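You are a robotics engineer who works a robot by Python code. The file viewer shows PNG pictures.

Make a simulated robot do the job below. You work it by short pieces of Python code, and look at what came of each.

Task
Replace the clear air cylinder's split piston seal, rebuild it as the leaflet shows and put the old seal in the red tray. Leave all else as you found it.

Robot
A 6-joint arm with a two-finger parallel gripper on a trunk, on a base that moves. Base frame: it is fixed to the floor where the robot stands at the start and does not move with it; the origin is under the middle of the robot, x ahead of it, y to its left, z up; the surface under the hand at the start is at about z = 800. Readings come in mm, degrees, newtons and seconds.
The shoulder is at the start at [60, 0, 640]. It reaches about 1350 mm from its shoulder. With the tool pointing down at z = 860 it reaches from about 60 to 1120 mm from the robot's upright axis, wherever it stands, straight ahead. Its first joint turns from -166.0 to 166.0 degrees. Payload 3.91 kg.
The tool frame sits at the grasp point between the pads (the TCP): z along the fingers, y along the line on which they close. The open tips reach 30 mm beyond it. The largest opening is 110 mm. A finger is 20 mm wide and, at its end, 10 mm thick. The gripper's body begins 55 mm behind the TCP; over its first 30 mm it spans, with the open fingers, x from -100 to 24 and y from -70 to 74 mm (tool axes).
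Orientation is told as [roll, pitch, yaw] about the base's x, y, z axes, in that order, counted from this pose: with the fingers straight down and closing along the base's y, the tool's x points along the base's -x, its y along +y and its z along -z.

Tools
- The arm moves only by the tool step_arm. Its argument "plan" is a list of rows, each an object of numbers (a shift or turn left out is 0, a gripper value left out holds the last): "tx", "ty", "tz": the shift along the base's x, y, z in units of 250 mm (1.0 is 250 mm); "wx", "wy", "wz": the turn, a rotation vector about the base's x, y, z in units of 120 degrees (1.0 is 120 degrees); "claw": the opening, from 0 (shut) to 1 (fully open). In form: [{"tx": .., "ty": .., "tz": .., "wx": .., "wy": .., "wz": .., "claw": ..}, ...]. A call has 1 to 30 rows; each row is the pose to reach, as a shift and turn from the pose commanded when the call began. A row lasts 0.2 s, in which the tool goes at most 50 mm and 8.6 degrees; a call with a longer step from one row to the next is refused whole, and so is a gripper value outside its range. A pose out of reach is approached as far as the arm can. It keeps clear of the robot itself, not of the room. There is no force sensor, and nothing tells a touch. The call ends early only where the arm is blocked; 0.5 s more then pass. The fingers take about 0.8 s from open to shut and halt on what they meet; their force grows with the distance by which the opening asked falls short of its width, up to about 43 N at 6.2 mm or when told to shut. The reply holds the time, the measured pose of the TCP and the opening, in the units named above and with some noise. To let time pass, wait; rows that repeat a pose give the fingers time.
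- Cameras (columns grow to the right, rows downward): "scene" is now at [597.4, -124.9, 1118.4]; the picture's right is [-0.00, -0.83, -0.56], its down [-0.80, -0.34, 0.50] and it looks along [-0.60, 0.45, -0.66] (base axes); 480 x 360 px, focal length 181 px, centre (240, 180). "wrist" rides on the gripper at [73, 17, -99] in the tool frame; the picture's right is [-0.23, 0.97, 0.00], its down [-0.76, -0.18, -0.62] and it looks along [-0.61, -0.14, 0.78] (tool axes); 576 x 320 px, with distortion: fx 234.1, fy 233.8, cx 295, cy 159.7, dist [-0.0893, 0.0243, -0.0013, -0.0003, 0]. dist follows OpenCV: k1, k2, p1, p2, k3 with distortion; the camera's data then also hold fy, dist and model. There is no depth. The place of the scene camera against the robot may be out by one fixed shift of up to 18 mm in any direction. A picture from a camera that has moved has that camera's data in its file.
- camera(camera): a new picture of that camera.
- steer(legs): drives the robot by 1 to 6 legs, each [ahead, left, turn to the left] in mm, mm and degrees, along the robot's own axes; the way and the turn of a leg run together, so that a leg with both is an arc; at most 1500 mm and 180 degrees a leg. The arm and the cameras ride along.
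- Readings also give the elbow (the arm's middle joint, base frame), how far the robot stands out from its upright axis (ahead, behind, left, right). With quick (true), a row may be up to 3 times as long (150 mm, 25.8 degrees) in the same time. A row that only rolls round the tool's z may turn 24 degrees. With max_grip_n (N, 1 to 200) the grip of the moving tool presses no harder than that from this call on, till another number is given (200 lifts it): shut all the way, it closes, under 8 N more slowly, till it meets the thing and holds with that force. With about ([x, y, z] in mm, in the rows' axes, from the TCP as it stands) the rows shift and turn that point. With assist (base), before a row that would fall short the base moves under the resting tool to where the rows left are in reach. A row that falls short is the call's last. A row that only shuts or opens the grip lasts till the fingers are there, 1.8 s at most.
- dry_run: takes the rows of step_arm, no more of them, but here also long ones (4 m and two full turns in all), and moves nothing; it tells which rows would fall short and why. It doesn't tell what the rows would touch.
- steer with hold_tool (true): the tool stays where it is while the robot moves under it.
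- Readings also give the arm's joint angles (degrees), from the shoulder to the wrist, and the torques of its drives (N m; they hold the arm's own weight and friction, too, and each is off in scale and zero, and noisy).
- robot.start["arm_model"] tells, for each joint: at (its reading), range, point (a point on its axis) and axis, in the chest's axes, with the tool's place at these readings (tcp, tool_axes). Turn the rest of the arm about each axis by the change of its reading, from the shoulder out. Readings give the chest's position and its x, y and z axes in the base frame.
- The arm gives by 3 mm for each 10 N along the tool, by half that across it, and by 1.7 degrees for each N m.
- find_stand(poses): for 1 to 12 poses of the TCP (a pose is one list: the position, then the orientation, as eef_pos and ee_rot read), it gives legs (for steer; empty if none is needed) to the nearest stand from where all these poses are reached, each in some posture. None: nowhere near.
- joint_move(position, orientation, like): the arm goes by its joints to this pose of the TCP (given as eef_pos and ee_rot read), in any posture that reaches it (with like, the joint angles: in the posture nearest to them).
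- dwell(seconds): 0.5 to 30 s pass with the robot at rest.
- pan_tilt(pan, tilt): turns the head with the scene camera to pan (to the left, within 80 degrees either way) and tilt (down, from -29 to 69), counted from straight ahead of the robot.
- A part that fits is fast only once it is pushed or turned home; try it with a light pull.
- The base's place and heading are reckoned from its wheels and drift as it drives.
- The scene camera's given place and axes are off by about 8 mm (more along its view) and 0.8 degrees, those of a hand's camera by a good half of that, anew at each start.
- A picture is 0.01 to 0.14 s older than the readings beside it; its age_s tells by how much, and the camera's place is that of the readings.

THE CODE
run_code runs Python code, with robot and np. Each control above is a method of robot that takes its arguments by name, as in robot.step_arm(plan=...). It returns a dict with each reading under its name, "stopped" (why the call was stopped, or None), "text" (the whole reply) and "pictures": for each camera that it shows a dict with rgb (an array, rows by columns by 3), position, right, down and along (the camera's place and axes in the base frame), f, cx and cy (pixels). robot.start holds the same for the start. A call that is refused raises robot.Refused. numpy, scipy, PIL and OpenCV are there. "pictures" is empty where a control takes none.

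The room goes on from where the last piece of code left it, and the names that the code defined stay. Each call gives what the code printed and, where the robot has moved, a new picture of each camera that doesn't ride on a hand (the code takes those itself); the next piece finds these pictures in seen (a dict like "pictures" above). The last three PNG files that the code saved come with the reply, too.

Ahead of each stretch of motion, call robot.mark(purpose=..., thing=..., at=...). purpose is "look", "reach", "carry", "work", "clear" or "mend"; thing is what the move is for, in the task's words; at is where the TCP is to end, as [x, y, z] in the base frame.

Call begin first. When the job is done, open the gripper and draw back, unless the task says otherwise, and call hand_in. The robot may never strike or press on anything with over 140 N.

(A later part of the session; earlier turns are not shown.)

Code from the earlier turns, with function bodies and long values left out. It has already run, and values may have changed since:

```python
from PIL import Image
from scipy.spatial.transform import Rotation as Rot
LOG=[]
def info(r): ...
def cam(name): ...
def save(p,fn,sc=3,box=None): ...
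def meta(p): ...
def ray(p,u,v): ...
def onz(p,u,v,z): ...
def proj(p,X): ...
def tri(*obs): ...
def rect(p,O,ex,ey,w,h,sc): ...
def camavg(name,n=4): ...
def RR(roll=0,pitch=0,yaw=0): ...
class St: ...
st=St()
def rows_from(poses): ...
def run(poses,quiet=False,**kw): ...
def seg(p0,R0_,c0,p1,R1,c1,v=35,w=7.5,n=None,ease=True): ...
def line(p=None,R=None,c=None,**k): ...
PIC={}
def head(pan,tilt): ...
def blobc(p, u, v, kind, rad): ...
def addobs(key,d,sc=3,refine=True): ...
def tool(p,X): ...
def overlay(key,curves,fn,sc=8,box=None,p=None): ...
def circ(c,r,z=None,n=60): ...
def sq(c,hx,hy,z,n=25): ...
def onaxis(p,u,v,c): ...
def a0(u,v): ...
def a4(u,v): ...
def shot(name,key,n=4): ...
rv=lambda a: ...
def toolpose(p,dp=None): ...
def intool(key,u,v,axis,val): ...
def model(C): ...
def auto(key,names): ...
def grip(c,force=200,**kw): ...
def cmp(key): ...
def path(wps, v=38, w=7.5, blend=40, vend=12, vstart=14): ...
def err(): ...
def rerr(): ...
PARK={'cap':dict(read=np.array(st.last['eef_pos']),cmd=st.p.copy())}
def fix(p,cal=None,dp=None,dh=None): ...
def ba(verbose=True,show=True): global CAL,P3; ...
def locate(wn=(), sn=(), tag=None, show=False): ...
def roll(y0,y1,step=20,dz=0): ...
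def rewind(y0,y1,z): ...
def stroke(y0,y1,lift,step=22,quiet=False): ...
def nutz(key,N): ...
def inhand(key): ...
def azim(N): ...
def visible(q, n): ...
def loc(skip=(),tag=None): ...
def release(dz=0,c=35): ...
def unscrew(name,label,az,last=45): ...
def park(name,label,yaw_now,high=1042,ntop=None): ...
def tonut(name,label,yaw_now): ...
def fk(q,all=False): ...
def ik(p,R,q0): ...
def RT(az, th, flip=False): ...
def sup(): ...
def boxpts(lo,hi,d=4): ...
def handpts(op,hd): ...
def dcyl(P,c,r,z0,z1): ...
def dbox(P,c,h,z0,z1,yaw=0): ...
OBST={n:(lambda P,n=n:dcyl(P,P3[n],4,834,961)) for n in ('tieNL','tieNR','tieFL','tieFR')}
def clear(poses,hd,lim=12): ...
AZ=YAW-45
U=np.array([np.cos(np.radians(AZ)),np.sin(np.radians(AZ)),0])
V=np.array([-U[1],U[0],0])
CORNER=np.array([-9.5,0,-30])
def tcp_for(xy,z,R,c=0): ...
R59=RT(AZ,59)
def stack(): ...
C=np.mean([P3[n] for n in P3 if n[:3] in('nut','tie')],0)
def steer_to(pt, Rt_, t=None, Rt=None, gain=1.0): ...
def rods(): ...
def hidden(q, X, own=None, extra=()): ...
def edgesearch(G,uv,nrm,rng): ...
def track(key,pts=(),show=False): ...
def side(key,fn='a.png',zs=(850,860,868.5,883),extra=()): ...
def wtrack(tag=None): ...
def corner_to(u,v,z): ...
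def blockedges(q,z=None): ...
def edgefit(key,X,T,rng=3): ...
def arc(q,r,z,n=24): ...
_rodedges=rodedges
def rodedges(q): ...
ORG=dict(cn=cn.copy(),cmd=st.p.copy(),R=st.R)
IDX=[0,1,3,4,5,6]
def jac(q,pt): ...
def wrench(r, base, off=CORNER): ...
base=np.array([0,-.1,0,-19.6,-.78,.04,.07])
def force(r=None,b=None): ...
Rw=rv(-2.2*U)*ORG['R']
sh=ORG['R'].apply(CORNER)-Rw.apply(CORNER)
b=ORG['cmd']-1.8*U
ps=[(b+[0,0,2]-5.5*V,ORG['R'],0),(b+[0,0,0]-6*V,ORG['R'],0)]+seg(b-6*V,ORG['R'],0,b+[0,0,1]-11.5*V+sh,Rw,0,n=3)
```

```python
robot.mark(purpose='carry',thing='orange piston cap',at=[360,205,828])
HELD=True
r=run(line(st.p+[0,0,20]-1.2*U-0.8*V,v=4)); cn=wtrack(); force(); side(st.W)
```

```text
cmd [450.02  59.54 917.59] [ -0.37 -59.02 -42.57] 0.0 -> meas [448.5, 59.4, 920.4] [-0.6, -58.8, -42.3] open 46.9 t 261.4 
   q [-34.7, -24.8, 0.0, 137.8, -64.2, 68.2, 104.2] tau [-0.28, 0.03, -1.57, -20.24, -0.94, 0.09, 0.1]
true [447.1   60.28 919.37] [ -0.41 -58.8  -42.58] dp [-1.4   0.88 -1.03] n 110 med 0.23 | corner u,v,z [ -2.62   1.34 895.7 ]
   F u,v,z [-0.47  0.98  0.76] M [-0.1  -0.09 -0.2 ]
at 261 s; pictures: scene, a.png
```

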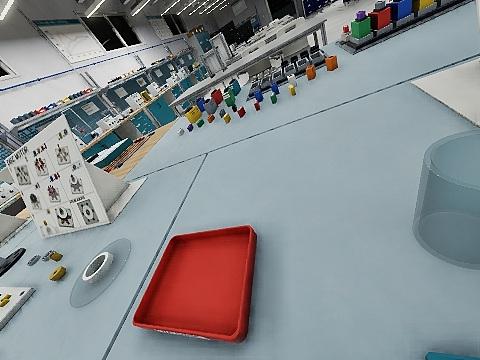

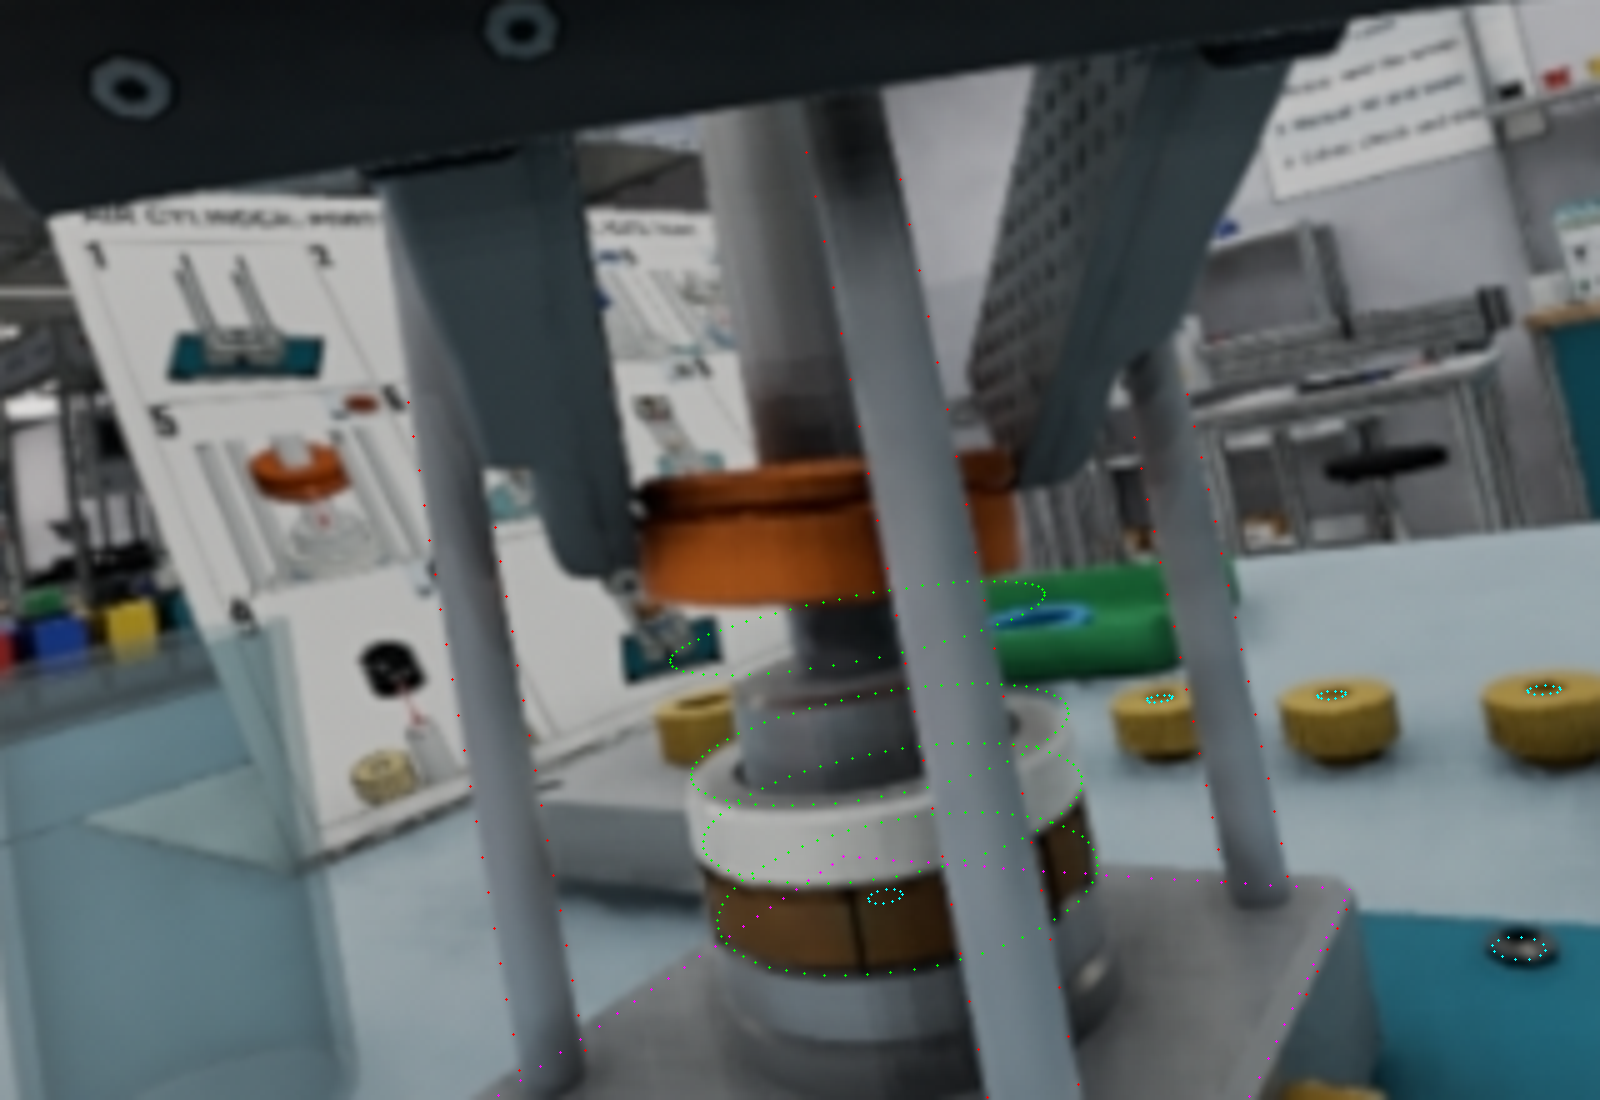

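```python
r=run(line(corner_to(-1.6,.5,950),v=12)); cn=wtrack(); force()
r=run(line(corner_to(-1.6,.5,1012),v=12)); cn=wtrack(); force(); side(st.W,zs=(992,))
```

```text
cmd [450.2   58.23 971.89] [ -0.37 -59.02 -42.57] 0.0 -> meas [447.4, 57.5, 972.0] [-0.4, -58.8, -42.4] open 46.9 t 263.0 
   q [-34.4, -26.5, 0.0, 133.0, -62.0, 71.0, 97.9] tau [1.32, 1.17, -1.38, -20.87, -1.02, 0.17, 0.1]
true [447.34  59.08 972.  ] [ -0.47 -58.77 -42.47] dp [-0.06  1.58 -0.  ] n 94 med 0.28 | corner u,v,z [ -1.64   0.62 948.32]
   F u,v,z [4.38 2.26 1.01] M [-0.29  0.42 -0.51]
cmd [ 450.15   58.11 1035.57] [ -0.37 -59.02 -42.57] 0.0 -> meas [448.2, 57.7, 1037.5] [-0.5, -58.9, -42.4] open 46.9 t 264.7 
   q [-34.4, -27.6, 0.0, 126.8, -60.1, 74.5, 91.2] tau [0.38, 1.22, -1.55, -21.41, -0.98, -0.3, -0.06]
true [ 447.19   57.79 1037.5 ] [ -0.52 -58.89 -42.39] dp [-1.01  0.09  0.  ] n 12 med 0.34 | corner u,v,z [  -0.83   -0.42 1013.87]
   F u,v,z [2.74 3.32 2.21] M [-0.34  0.55 -0.28]
at 265 s; pictures: scene, a.png
```

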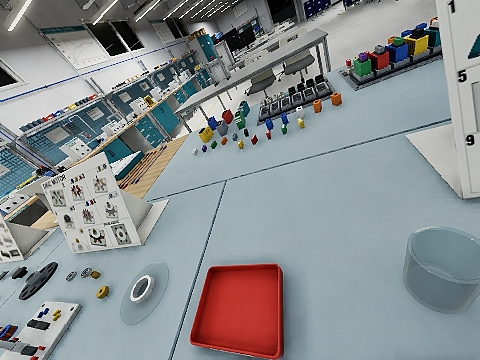

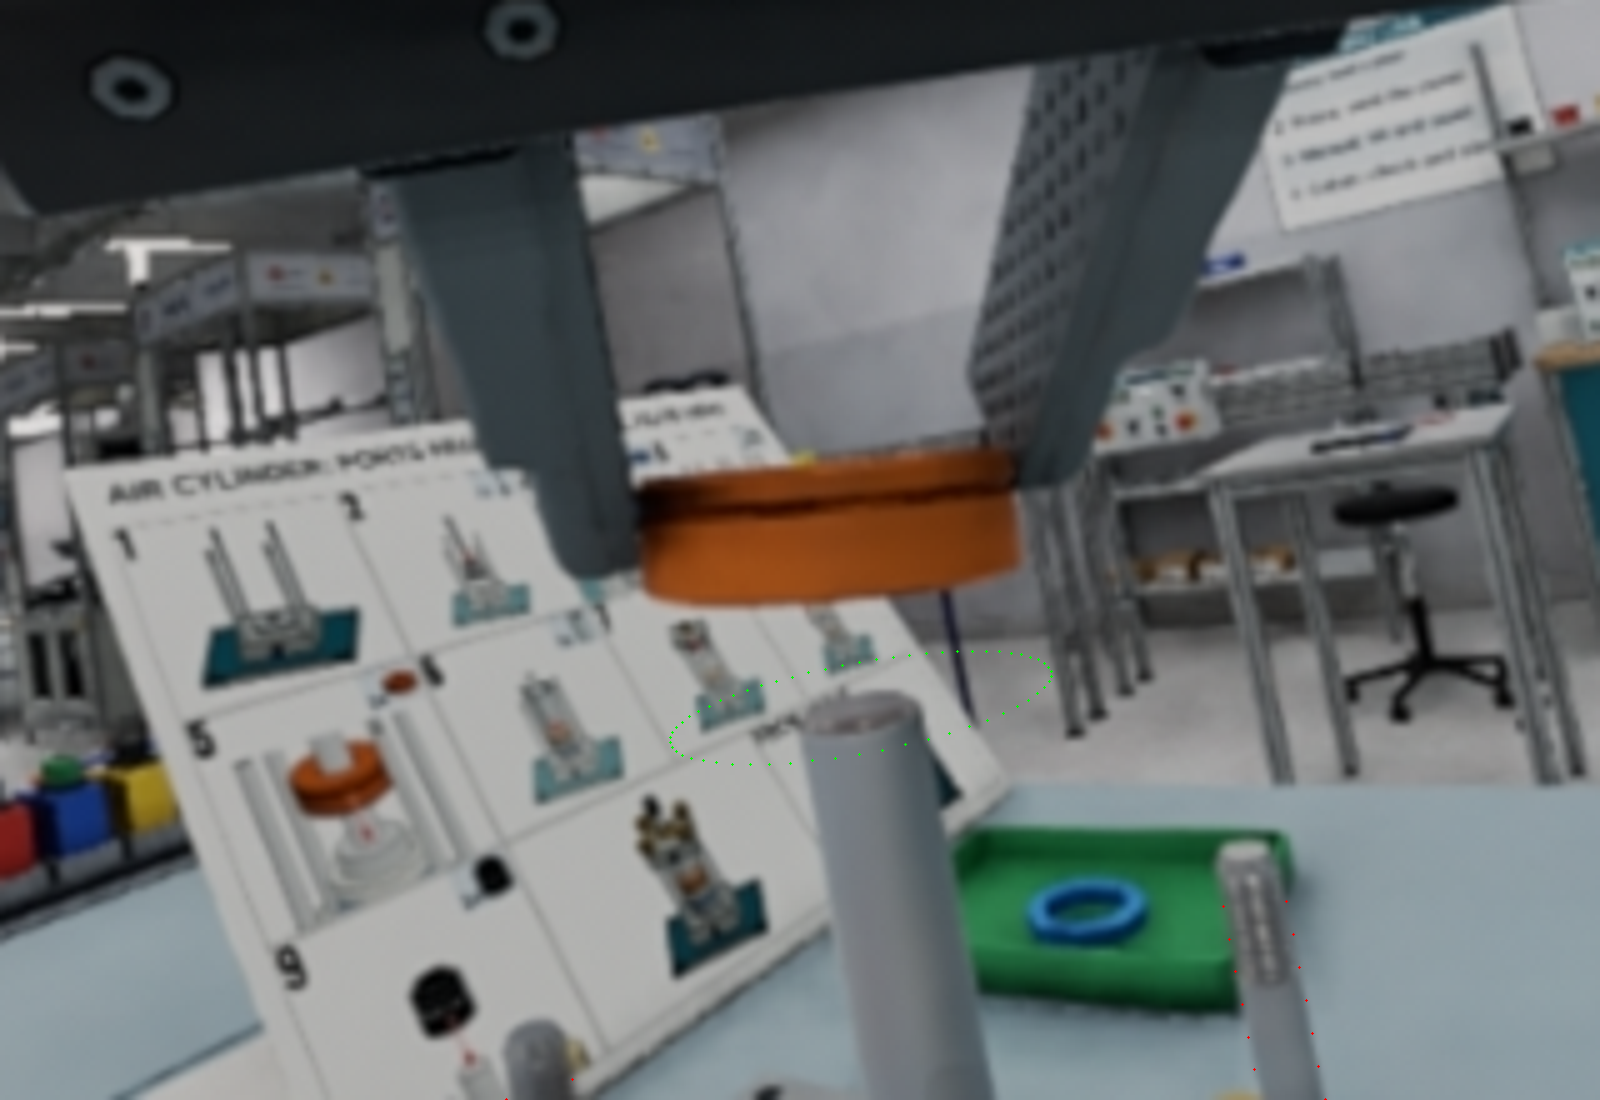

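```python
Ro=rv(-5.7*U)*R59
OFF=np.array([2.6,0.6,-2.0])   # command minus true, in this posture
def cmd_for(xy,z,R,c=0): return tcp_for(xy,z,R,c)+OFF
ORP=(342,198)
ps=path([(cmd_for((ORP[0]+25,ORP[1]-25),1015,Ro),Ro,None),(cmd_for(ORP,930,Ro),Ro,None),(cmd_for(ORP,815,Ro),Ro,None)],blend=[45,30])
print(len(ps),clear([(p-OFF,R,47) for p,R,c in ps],(60,20),20)); print(robot.dry_run(plan=rows_from(ps))['text'])
print(ik(ps[-1][0],Ro,st.last['joint angles']))
```

```text
14 {('finger', 'table'): 11.2}
every row is in reach
(array([-66.34, -13.98,   0.  , 140.05, -52.47,  87.83, 124.92]), np.float64(2.023117159083711e-24))
at 265 s; pictures: scene
```

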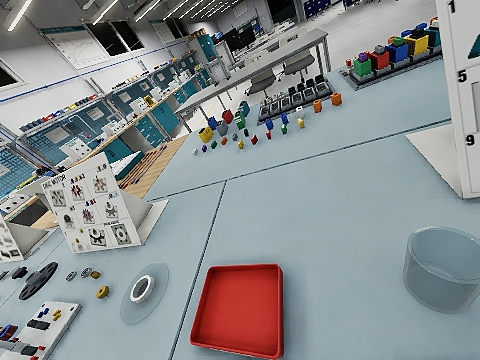

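```python
r=run(ps); base2=np.array(r['joint torques'])
shot('wrist','W21');overlay('W21',[sq(C,42,42,834),np.vstack([circ(P3[n],3.5,n=12) for n in P3 if n[:4]=='hole']),_rodedges(fix(PIC['W21']))[0]],'b.png',3);Image.open('b.png').rotate(180).save('b.png')
cn=RR(*r['ee_rot']).apply(CORNER)+r['eef_pos'];print('corner by reading',cn)
r=run(line(st.p+[0,0,806.3-cn[2]],v=3)); force(b=base2)
cn=RR(*r['ee_rot']).apply(CORNER)+r['eef_pos'];print('corner by reading',cn)
shot('wrist','W22');Image.fromarray(PIC['W22']['rgb']).rotate(180).resize((1728,960),Image.BICUBIC).save('a.png')
```

```text
cmd [330.88 214.44 836.48] [-10.97 -58.53 -33.29] 0.0 -> meas [331.1, 212.6, 837.9] [-11.1, -58.5, -33.2] open 46.9 t 268.0 
   q [-66.5, -14.1, 0.0, 140.0, -52.4, 88.1, 125.0] tau [0.49, -8.98, -1.38, -17.66, -0.75, 0.5, 0.26]
corner by reading [344.79 196.74 814.42]
cmd [330.88 214.44 828.36] [-10.97 -58.53 -33.29] 0.0 -> meas [329.5, 213.6, 831.1] [-11.1, -58.5, -33.3] open 46.9 t 269.0 
   q [-66.8, -13.7, 0.0, 140.4, -52.3, 87.8, 125.8] tau [1.06, -7.47, -1.47, -17.33, -0.64, 0.64, 0.19]
   F u,v,z [ 0.58  1.78 -1.66] M [-0.38 -0.25 -0.45]
corner by reading [343.16 197.72 807.62]
at 269 s; pictures: scene, b.png, a.png
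```

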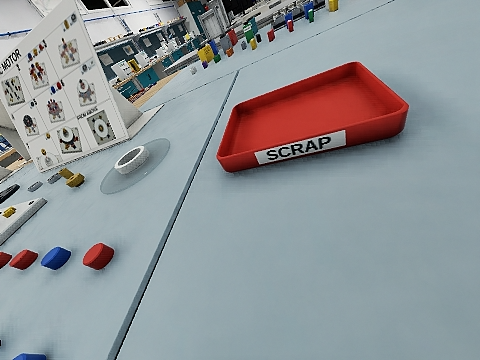

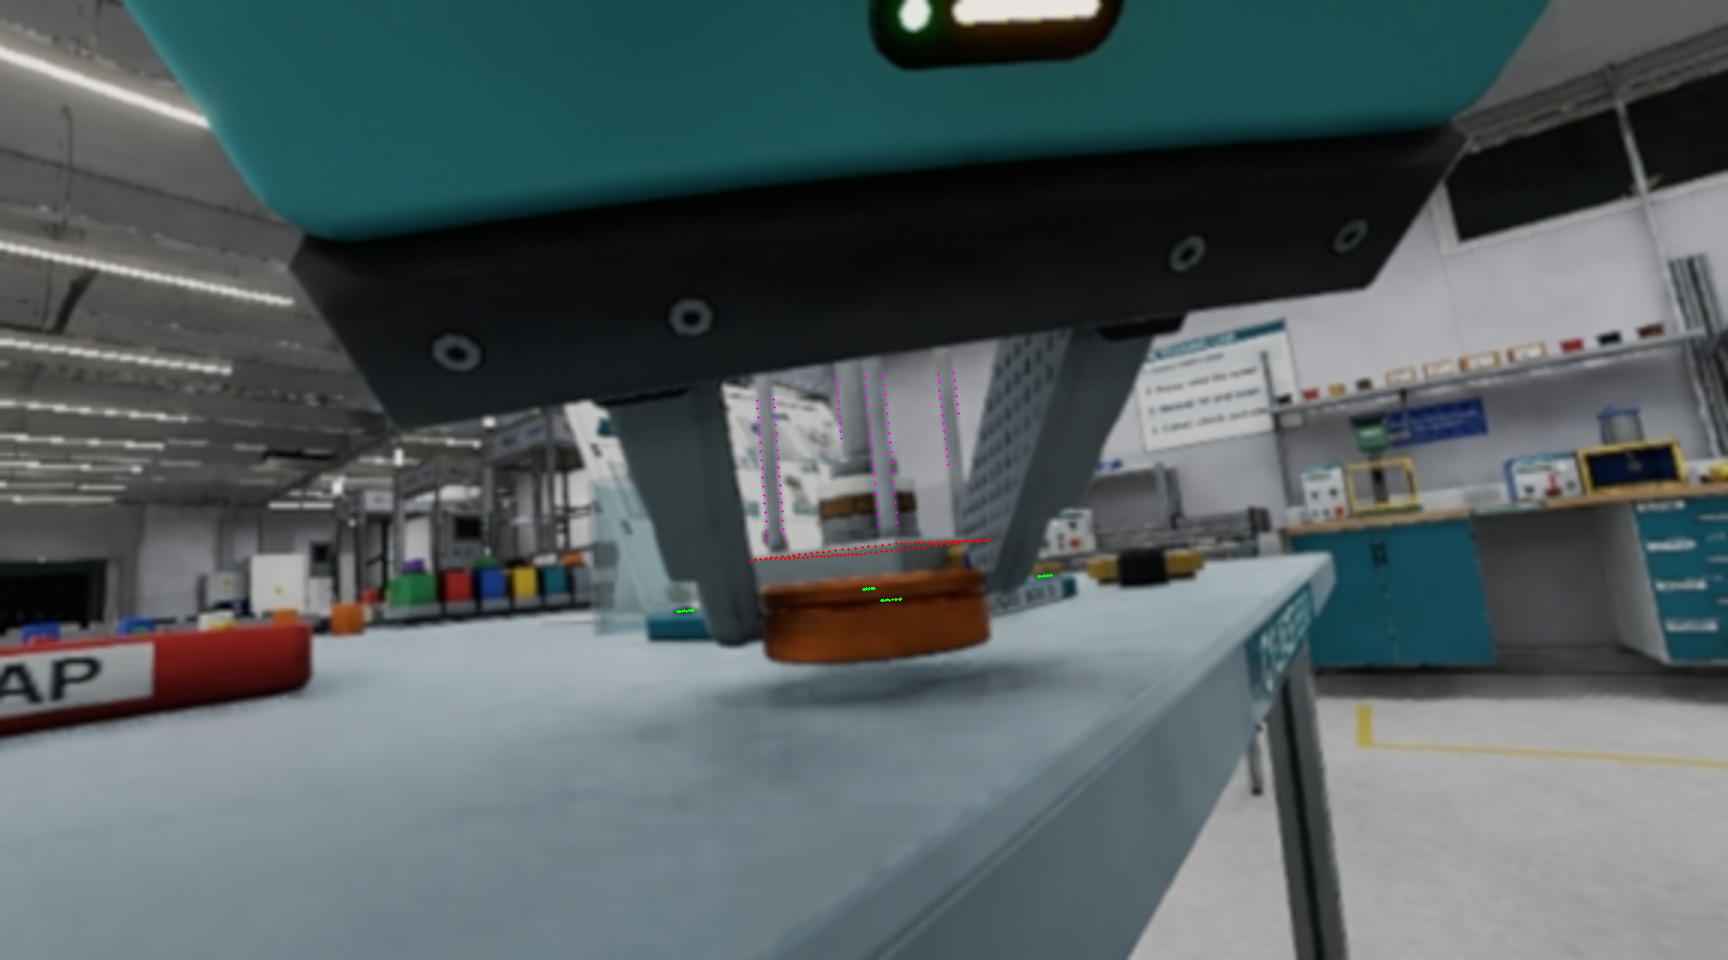

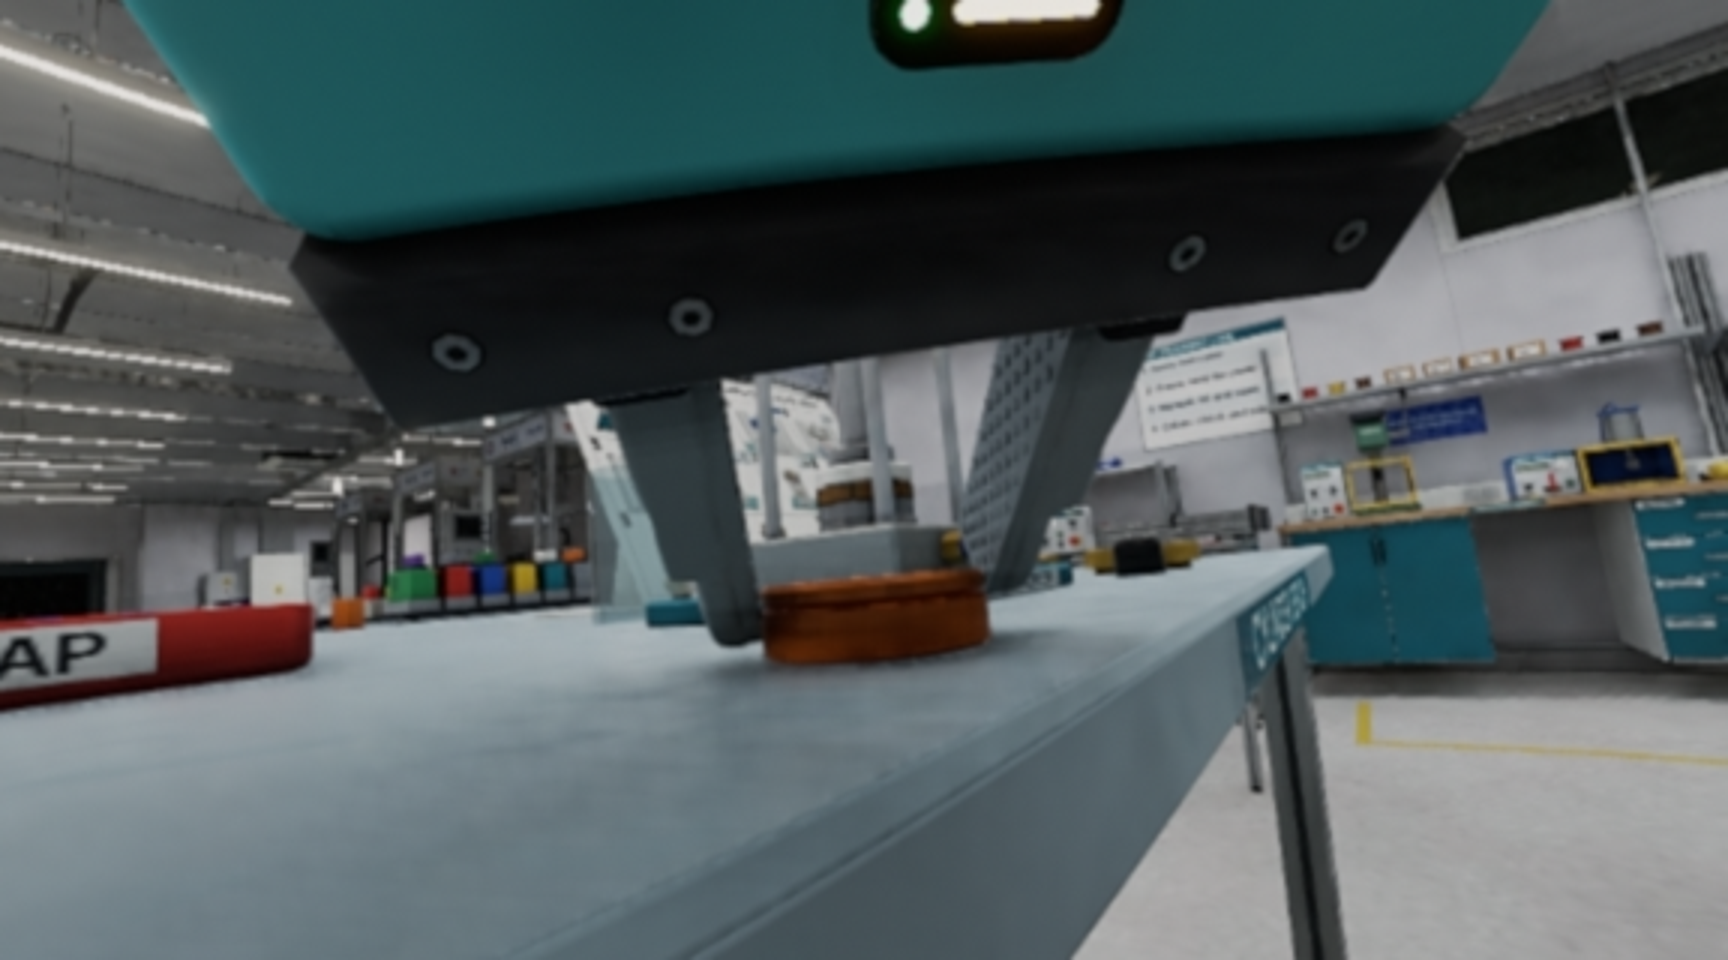

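```python
PARK['orange']=dict(xy=cn[:2]+1.6*U[:2])
robot.mark(purpose='clear',thing='orange piston cap',at=list(st.p+[0,0,30]))
release(-0.8,56); HELD=False
shot('wrist','W23')
robot.mark(purpose='reach',thing='white guide ring',at=list(tcp_for(C,861,R59)))
ps=path([(st.p+[0,0,45],Rot.from_rotvec((R59*Ro.inv()).as_rotvec()*.3)*Ro,56),(cmd_for(C,884,R59,-110),R59,56),(cmd_for(C,880,R59,-18),R59,55)],blend=[22,30],v=30,vend=10)
print(len(ps),clear([(p-OFF,R,c) for p,R,c in ps],(60,20),12))
r=run(ps); cn=wtrack(); side(st.W,zs=(849.6,859.6,867.8))
```

```text
11 {('finger', 'tieNR'): 7.7, ('finger', 'tieFL'): 8.0}
cmd [437.3   70.25 901.59] [  0.   -59.   -42.68] 55 -> meas [435.5, 70.3, 903.2] [-0.1, -58.8, -42.8] open 55.9 t 272.5 
   q [-37.6, -24.7, 0.0, 139.6, -64.0, 69.9, 107.5] tau [0.48, 0.72, -2.11, -18.96, -0.89, 0.11, 0.29]
true [433.18  70.45 903.38] [  0.03 -58.82 -42.98] dp [-2.32  0.15  0.18] n 102 med 0.16 | corner u,v,z [-19.74  -0.53 879.72]
at 273 s; pictures: scene, a.png
```

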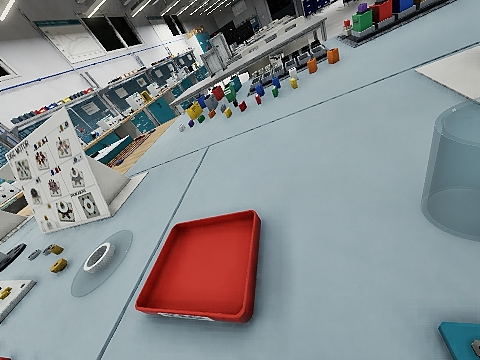

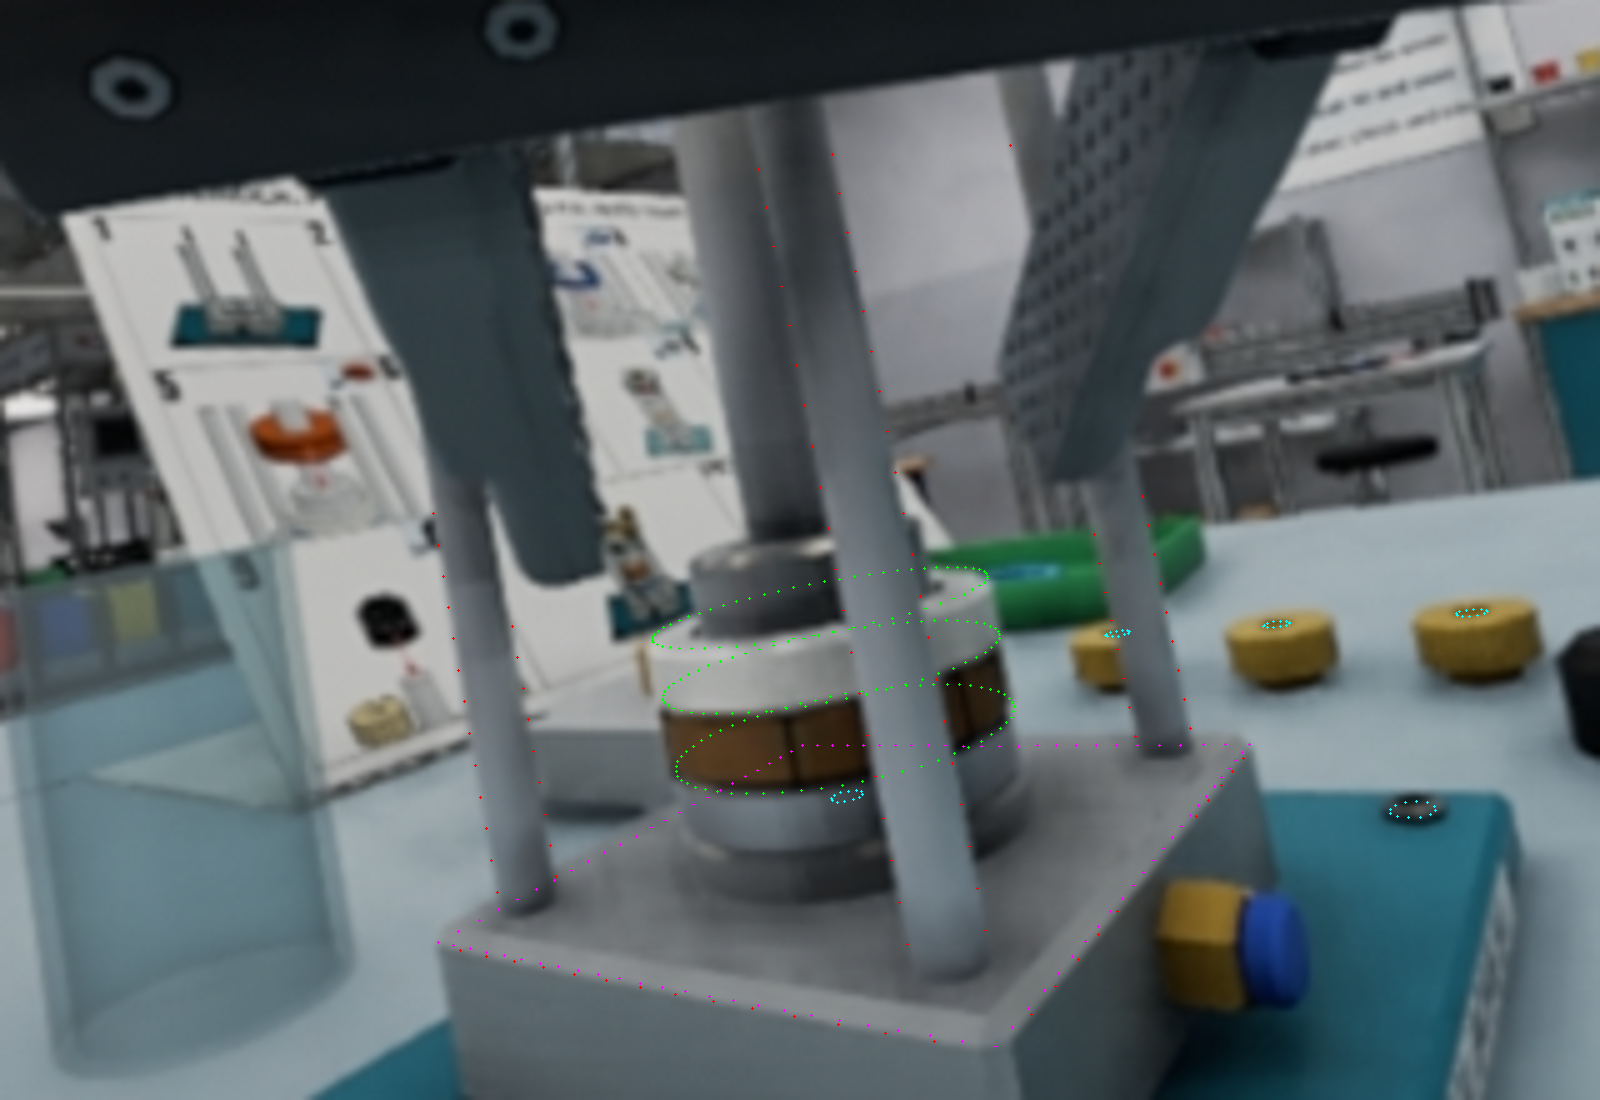

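```python
p1=corner_to(-3,.4,872);p2=corner_to(.3,.4,861.8)
r=run(path([(p1,None,55),(p2,None,55)],v=7,vend=5,vstart=7,blend=6)); cn=wtrack(); force(); side(st.W,zs=(849.6,859.6,867.8))
```

```text
cmd [452.67  57.35 883.67] [  0.   -59.   -42.68] 55 -> meas [447.2, 58.9, 888.6] [0.2, -59.7, -43.0] open 55.9 t 274.1 
   q [-34.7, -23.6, 0.0, 140.8, -66.7, 66.6, 109.0] tau [2.8, 3.18, -1.56, -16.94, -0.32, -0.25, 0.0]
true [445.85  59.46 889.58] [  0.33 -59.7  -43.19] dp [-1.35  0.56  0.98] n 84 med 0.15 | corner u,v,z [ -2.61   0.05 866.24]
   F u,v,z [ 9.39  1.05 -6.6 ] M [-0.13  0.41 -0.08]
at 274 s; pictures: scene, a.png
```

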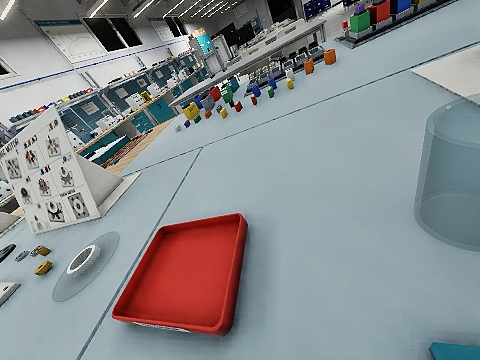

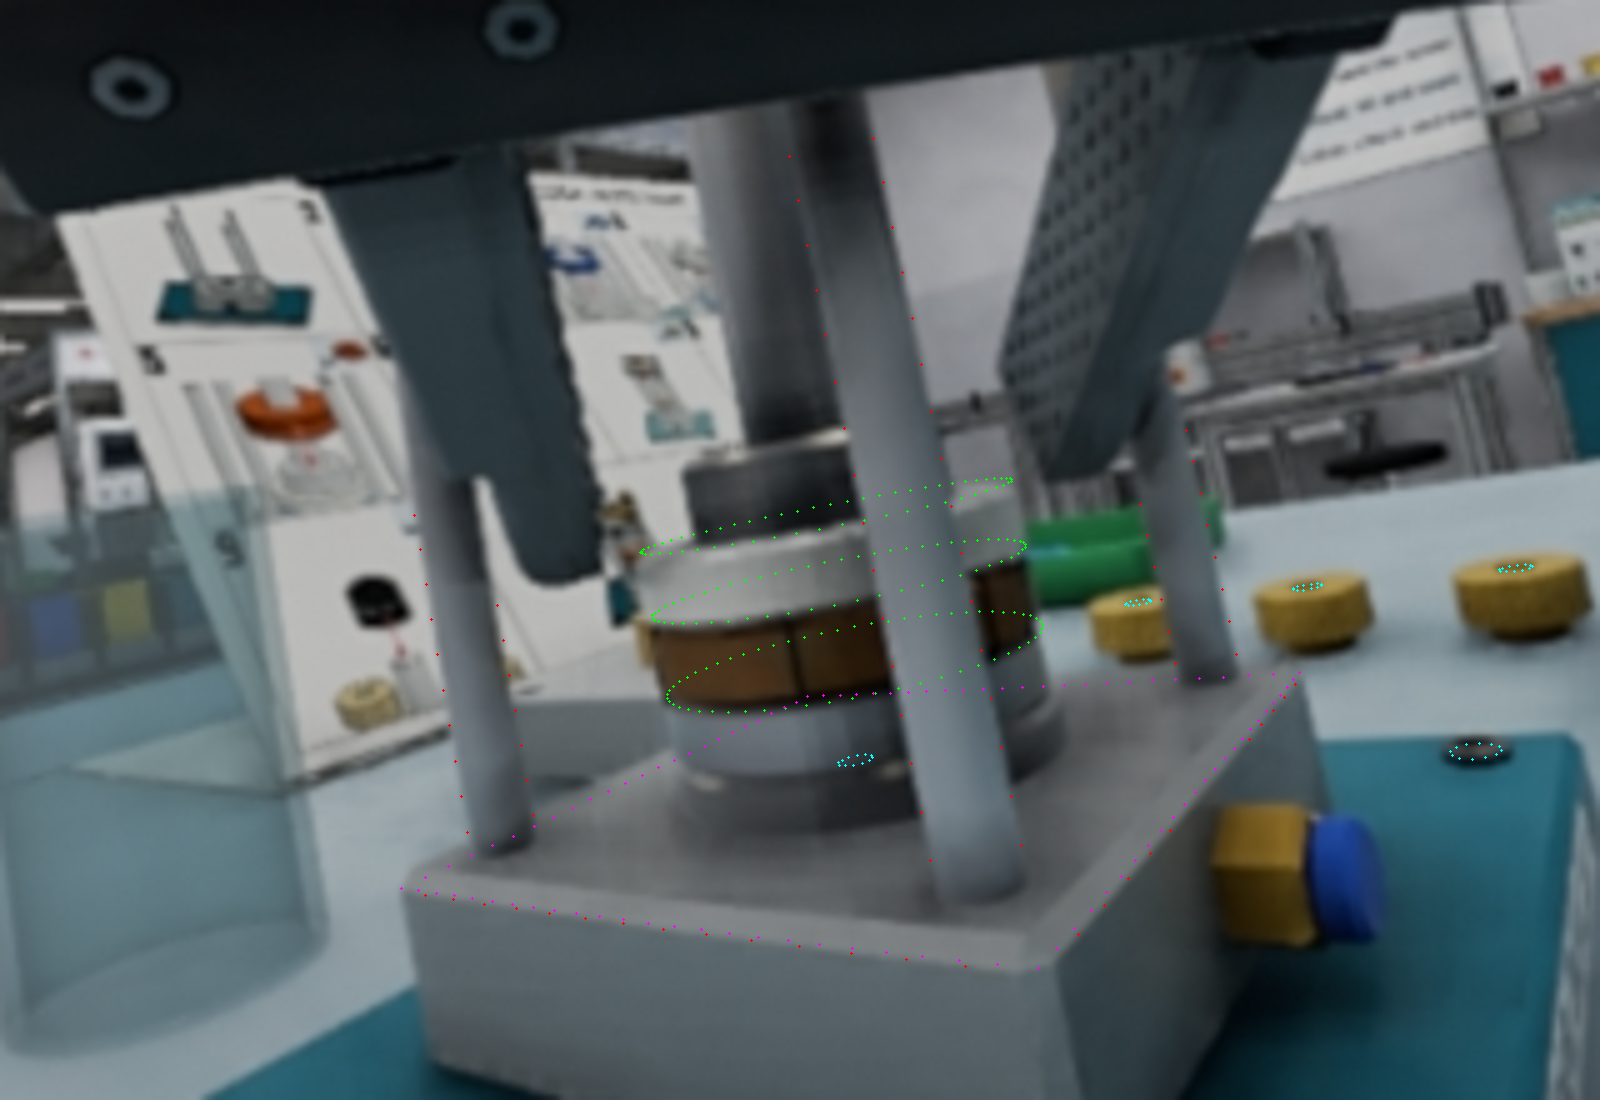

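```python
_body=np.r_[boxpts([-24,-55,55],[24,55,85],2.5),boxpts([24,-35,56.5],[89,35,150],2.5),boxpts([24,-35,79],[100,35,150]),boxpts([-30,-60,85],[30,60,150]),boxpts([-45,-45,150],[45,45,250],8)]
OBST['orange']=lambda P:dcyl(P,PARK['orange']['xy'],24,800,815)
for th,z in ((59,866.2),(67,861),(69,861),(70,851),(71,851),(72,851)):
    R=RT(AZ,th);p=tcp_for(C,z,R,0);print(th,z,clear([(p,R,55)],(60,20),25),np.round(ik(p,R,st.last['joint angles'])[0]))
for xy in ((335,262),(325,262),(330,280)):
    R=RT(AZ,69);p=tcp_for(xy,801.5,R,0);print(xy,clear([(p,R,55)],(60,20),25),np.round(ik(p,R,st.last['joint angles'])[0]))
```

```text
59 866.2 {('finger', 'tieNL'): 22.8, ('finger', 'tieNR'): 4.8, ('finger', 'tieFL'): 5.0, ('finger', 'rod'): 19.5, ('body', 'tieNL'): -3.7, ('body', 'rod'): 15.7} [-34. -24.   0. 141. -66.  66. 108.]
67 861 {('finger', 'tieNL'): 23.5, ('finger', 'tieNR'): 4.8, ('finger', 'tieFL'): 5.0, ('finger', 'rod'): 19.5, ('body', 'tieNL'): 1.6, ('cam', 'orange'): 16.4} [-37. -22.   0. 144. -75.  70. 116.]
69 861 {('finger', 'tieNL'): 23.5, ('finger', 'tieNR'): 4.8, ('finger', 'tieFL'): 5.0, ('finger', 'rod'): 19.5, ('body', 'tieNL'): 3.8, ('cam', 'table'): 24.3, ('cam', 'orange'): 11.2} [-38. -22.   0. 144. -77.  71. 118.]
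70 851 {('finger', 'tieNL'): 23.5, ('finger', 'tieNR'): 4.8, ('finger', 'tieFL'): 5.0, ('finger', 'rod'): 19.5, ('finger', 'block'): 16.5, ('body', 'tieNL'): 1.6, ('cam', 'table'): 11.3, ('cam', 'orange'): 1.4} [-38. -21.   0. 145. -78.  71. 121.]
71 851 {('finger', 'tieNL'): 23.5, ('finger', 'tieNR'): 4.8, ('finger', 'tieFL'): 5.0, ('finger', 'rod'): 19.5, ('finger', 'block'): 16.5, ('body', 'tieNL'): 3.3, ('cam', 'table'): 8.4, ('cam', 'orange'): 1.0} [-38. -21.   0. 146. -79.  72. 121.]
72 851 {('finger', 'tieNL'): 23.5, ('finger', 'tieNR'): 4.8, ('finger', 'tieFL'): 5.0, ('finger', 'rod'): 19.5, ('finger', 'block'): 16.5, ('body', 'tieNL'): 4.7, ('cam', 'table'): 5.5, ('cam', 'orange'): 0.9} [-38. -21.   0. 146. -80.  73. 122.]
(335, 262) {('finger', 'table'): 1.0, ('finger', 'orange'): 20.9, ('body', 'table'): 18.4, ('cam', 'table'): 23.8} [-74.  -5.   0. 138. -57.  93. 139.]
(325, 262) {('finger', 'table'): 1.0, ('body', 'table'): 18.4} [-75.  -5.   0. 139. -56.  94. 140.]
(330, 280) {('finger', 'table'): 1.0, ('body', 'table'): 18.4} [-75.  -4.   0. 137. -56.  94. 140.]
at 274 s; pictures: none, as the robot has not moved
```

```python
R68=RT(AZ,68); OFF=np.array([3.8,-.4,-1.8])
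robot.mark(purpose='reach',thing='white guide ring',at=list(tcp_for(C,861,R68)))
ps=[(cmd_for(C,868,RT(AZ,60),-4),RT(AZ,60),55)]+[(cmd_for(C,z,RT(AZ,th),c),RT(AZ,th),55) for z,th,c in ((867,63,-3),(865,66,-2),(863,68,-1),(862,68,-.5))]
r=run(ps); cn=wtrack(); force(); side(st.W,zs=(849.6,859.6,867.8))
```

```text
cmd [448.84  59.71 880.25] [  0.   -68.   -42.68] 55 -> meas [446.6, 58.8, 881.7] [0.2, -68.0, -43.0] open 55.9 t 275.3 
   q [-37.4, -22.1, 0.0, 143.6, -75.6, 70.7, 117.3] tau [0.21, -2.04, -1.39, -19.3, -0.81, 0.4, 0.23]
true [446.18  60.47 882.78] [  0.29 -68.08 -43.08] dp [-0.42  1.67  1.08] n 75 med 0.18 | corner u,v,z [  0.12   1.01 862.77]
   F u,v,z [-1.28 -3.52  1.45] M [ 0.36 -0.04  0.4 ]
at 275 s; pictures: scene, a.png
```

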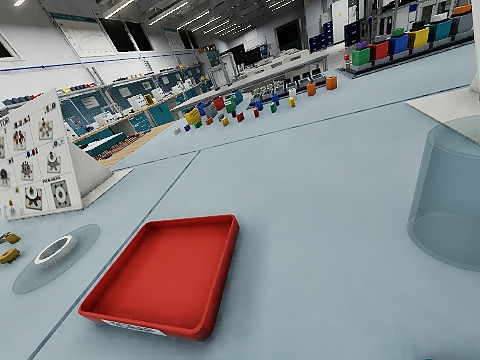

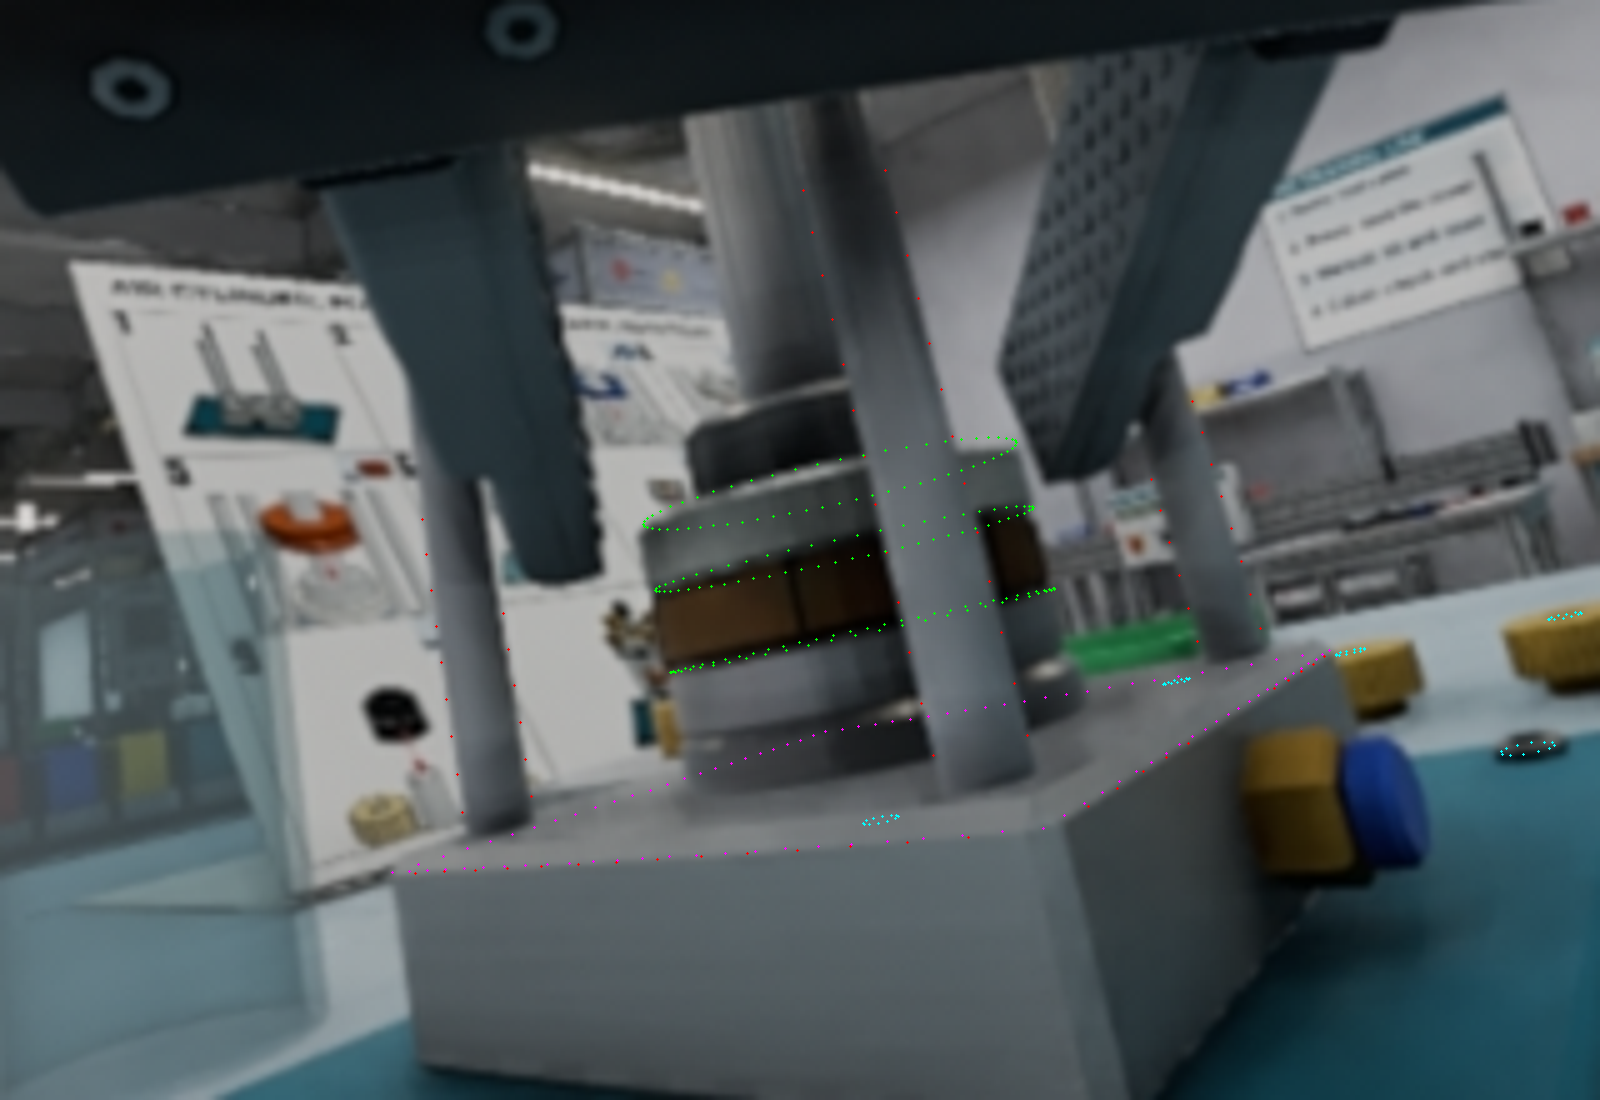

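```python
base3=np.array(st.last['joint torques'])
p=corner_to(.2,.6,861.3)
r=run([(p,st.R,53),(p,st.R,0)]); cn=wtrack('whitegrip'); force(b=base3); WHT=dict(cn=cn.copy(),cmd=st.p.copy(),R=st.R)
robot.mark(purpose='carry',thing='white guide ring',at=[320,280,822])
HELD=True
r=run(line(st.p+[0,0,24],v=4)); cn=wtrack(); force(b=base3); side(st.W,zs=(849.6,859.6))
```

```text
cmd [448.63  59.36 878.78] [  0.   -68.   -42.68] 0 -> meas [446.4, 58.6, 881.2] [0.2, -68.0, -43.0] open 47.7 t 276.3 
   q [-37.4, -22.1, 0.0, 143.7, -75.6, 70.6, 117.3] tau [0.8, -0.25, -0.99, -16.56, -0.32, 0.21, 0.1]
true [445.7   60.2  881.95] [  0.32 -68.09 -43.09] dp [-0.7   1.6   0.75] n 84 med 0.22 | corner u,v,z [ -0.04   0.5  861.94]
   F u,v,z [ 1.98 -0.42 -4.86] M [-0.12 -0.23  0.05]
cmd [448.63  59.36 902.78] [  0.   -68.   -42.68] 0.0 -> meas [448.4, 58.2, 903.3] [0.1, -67.9, -42.7] open 47.7 t 278.3 
   q [-37.1, -23.4, 0.0, 142.0, -74.6, 71.1, 114.1] tau [0.76, -0.23, -1.59, -20.13, -0.99, 0.33, 0.19]
true [446.18  58.26 903.12] [  0.2  -67.93 -43.01] dp [-2.22  0.06 -0.18] n 100 med 0.28 | corner u,v,z [  1.57  -0.63 883.04]
   F u,v,z [ 3.29  3.49 -0.62] M [-0.3   0.03 -0.56]
at 278 s; pictures: scene, a.png
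```

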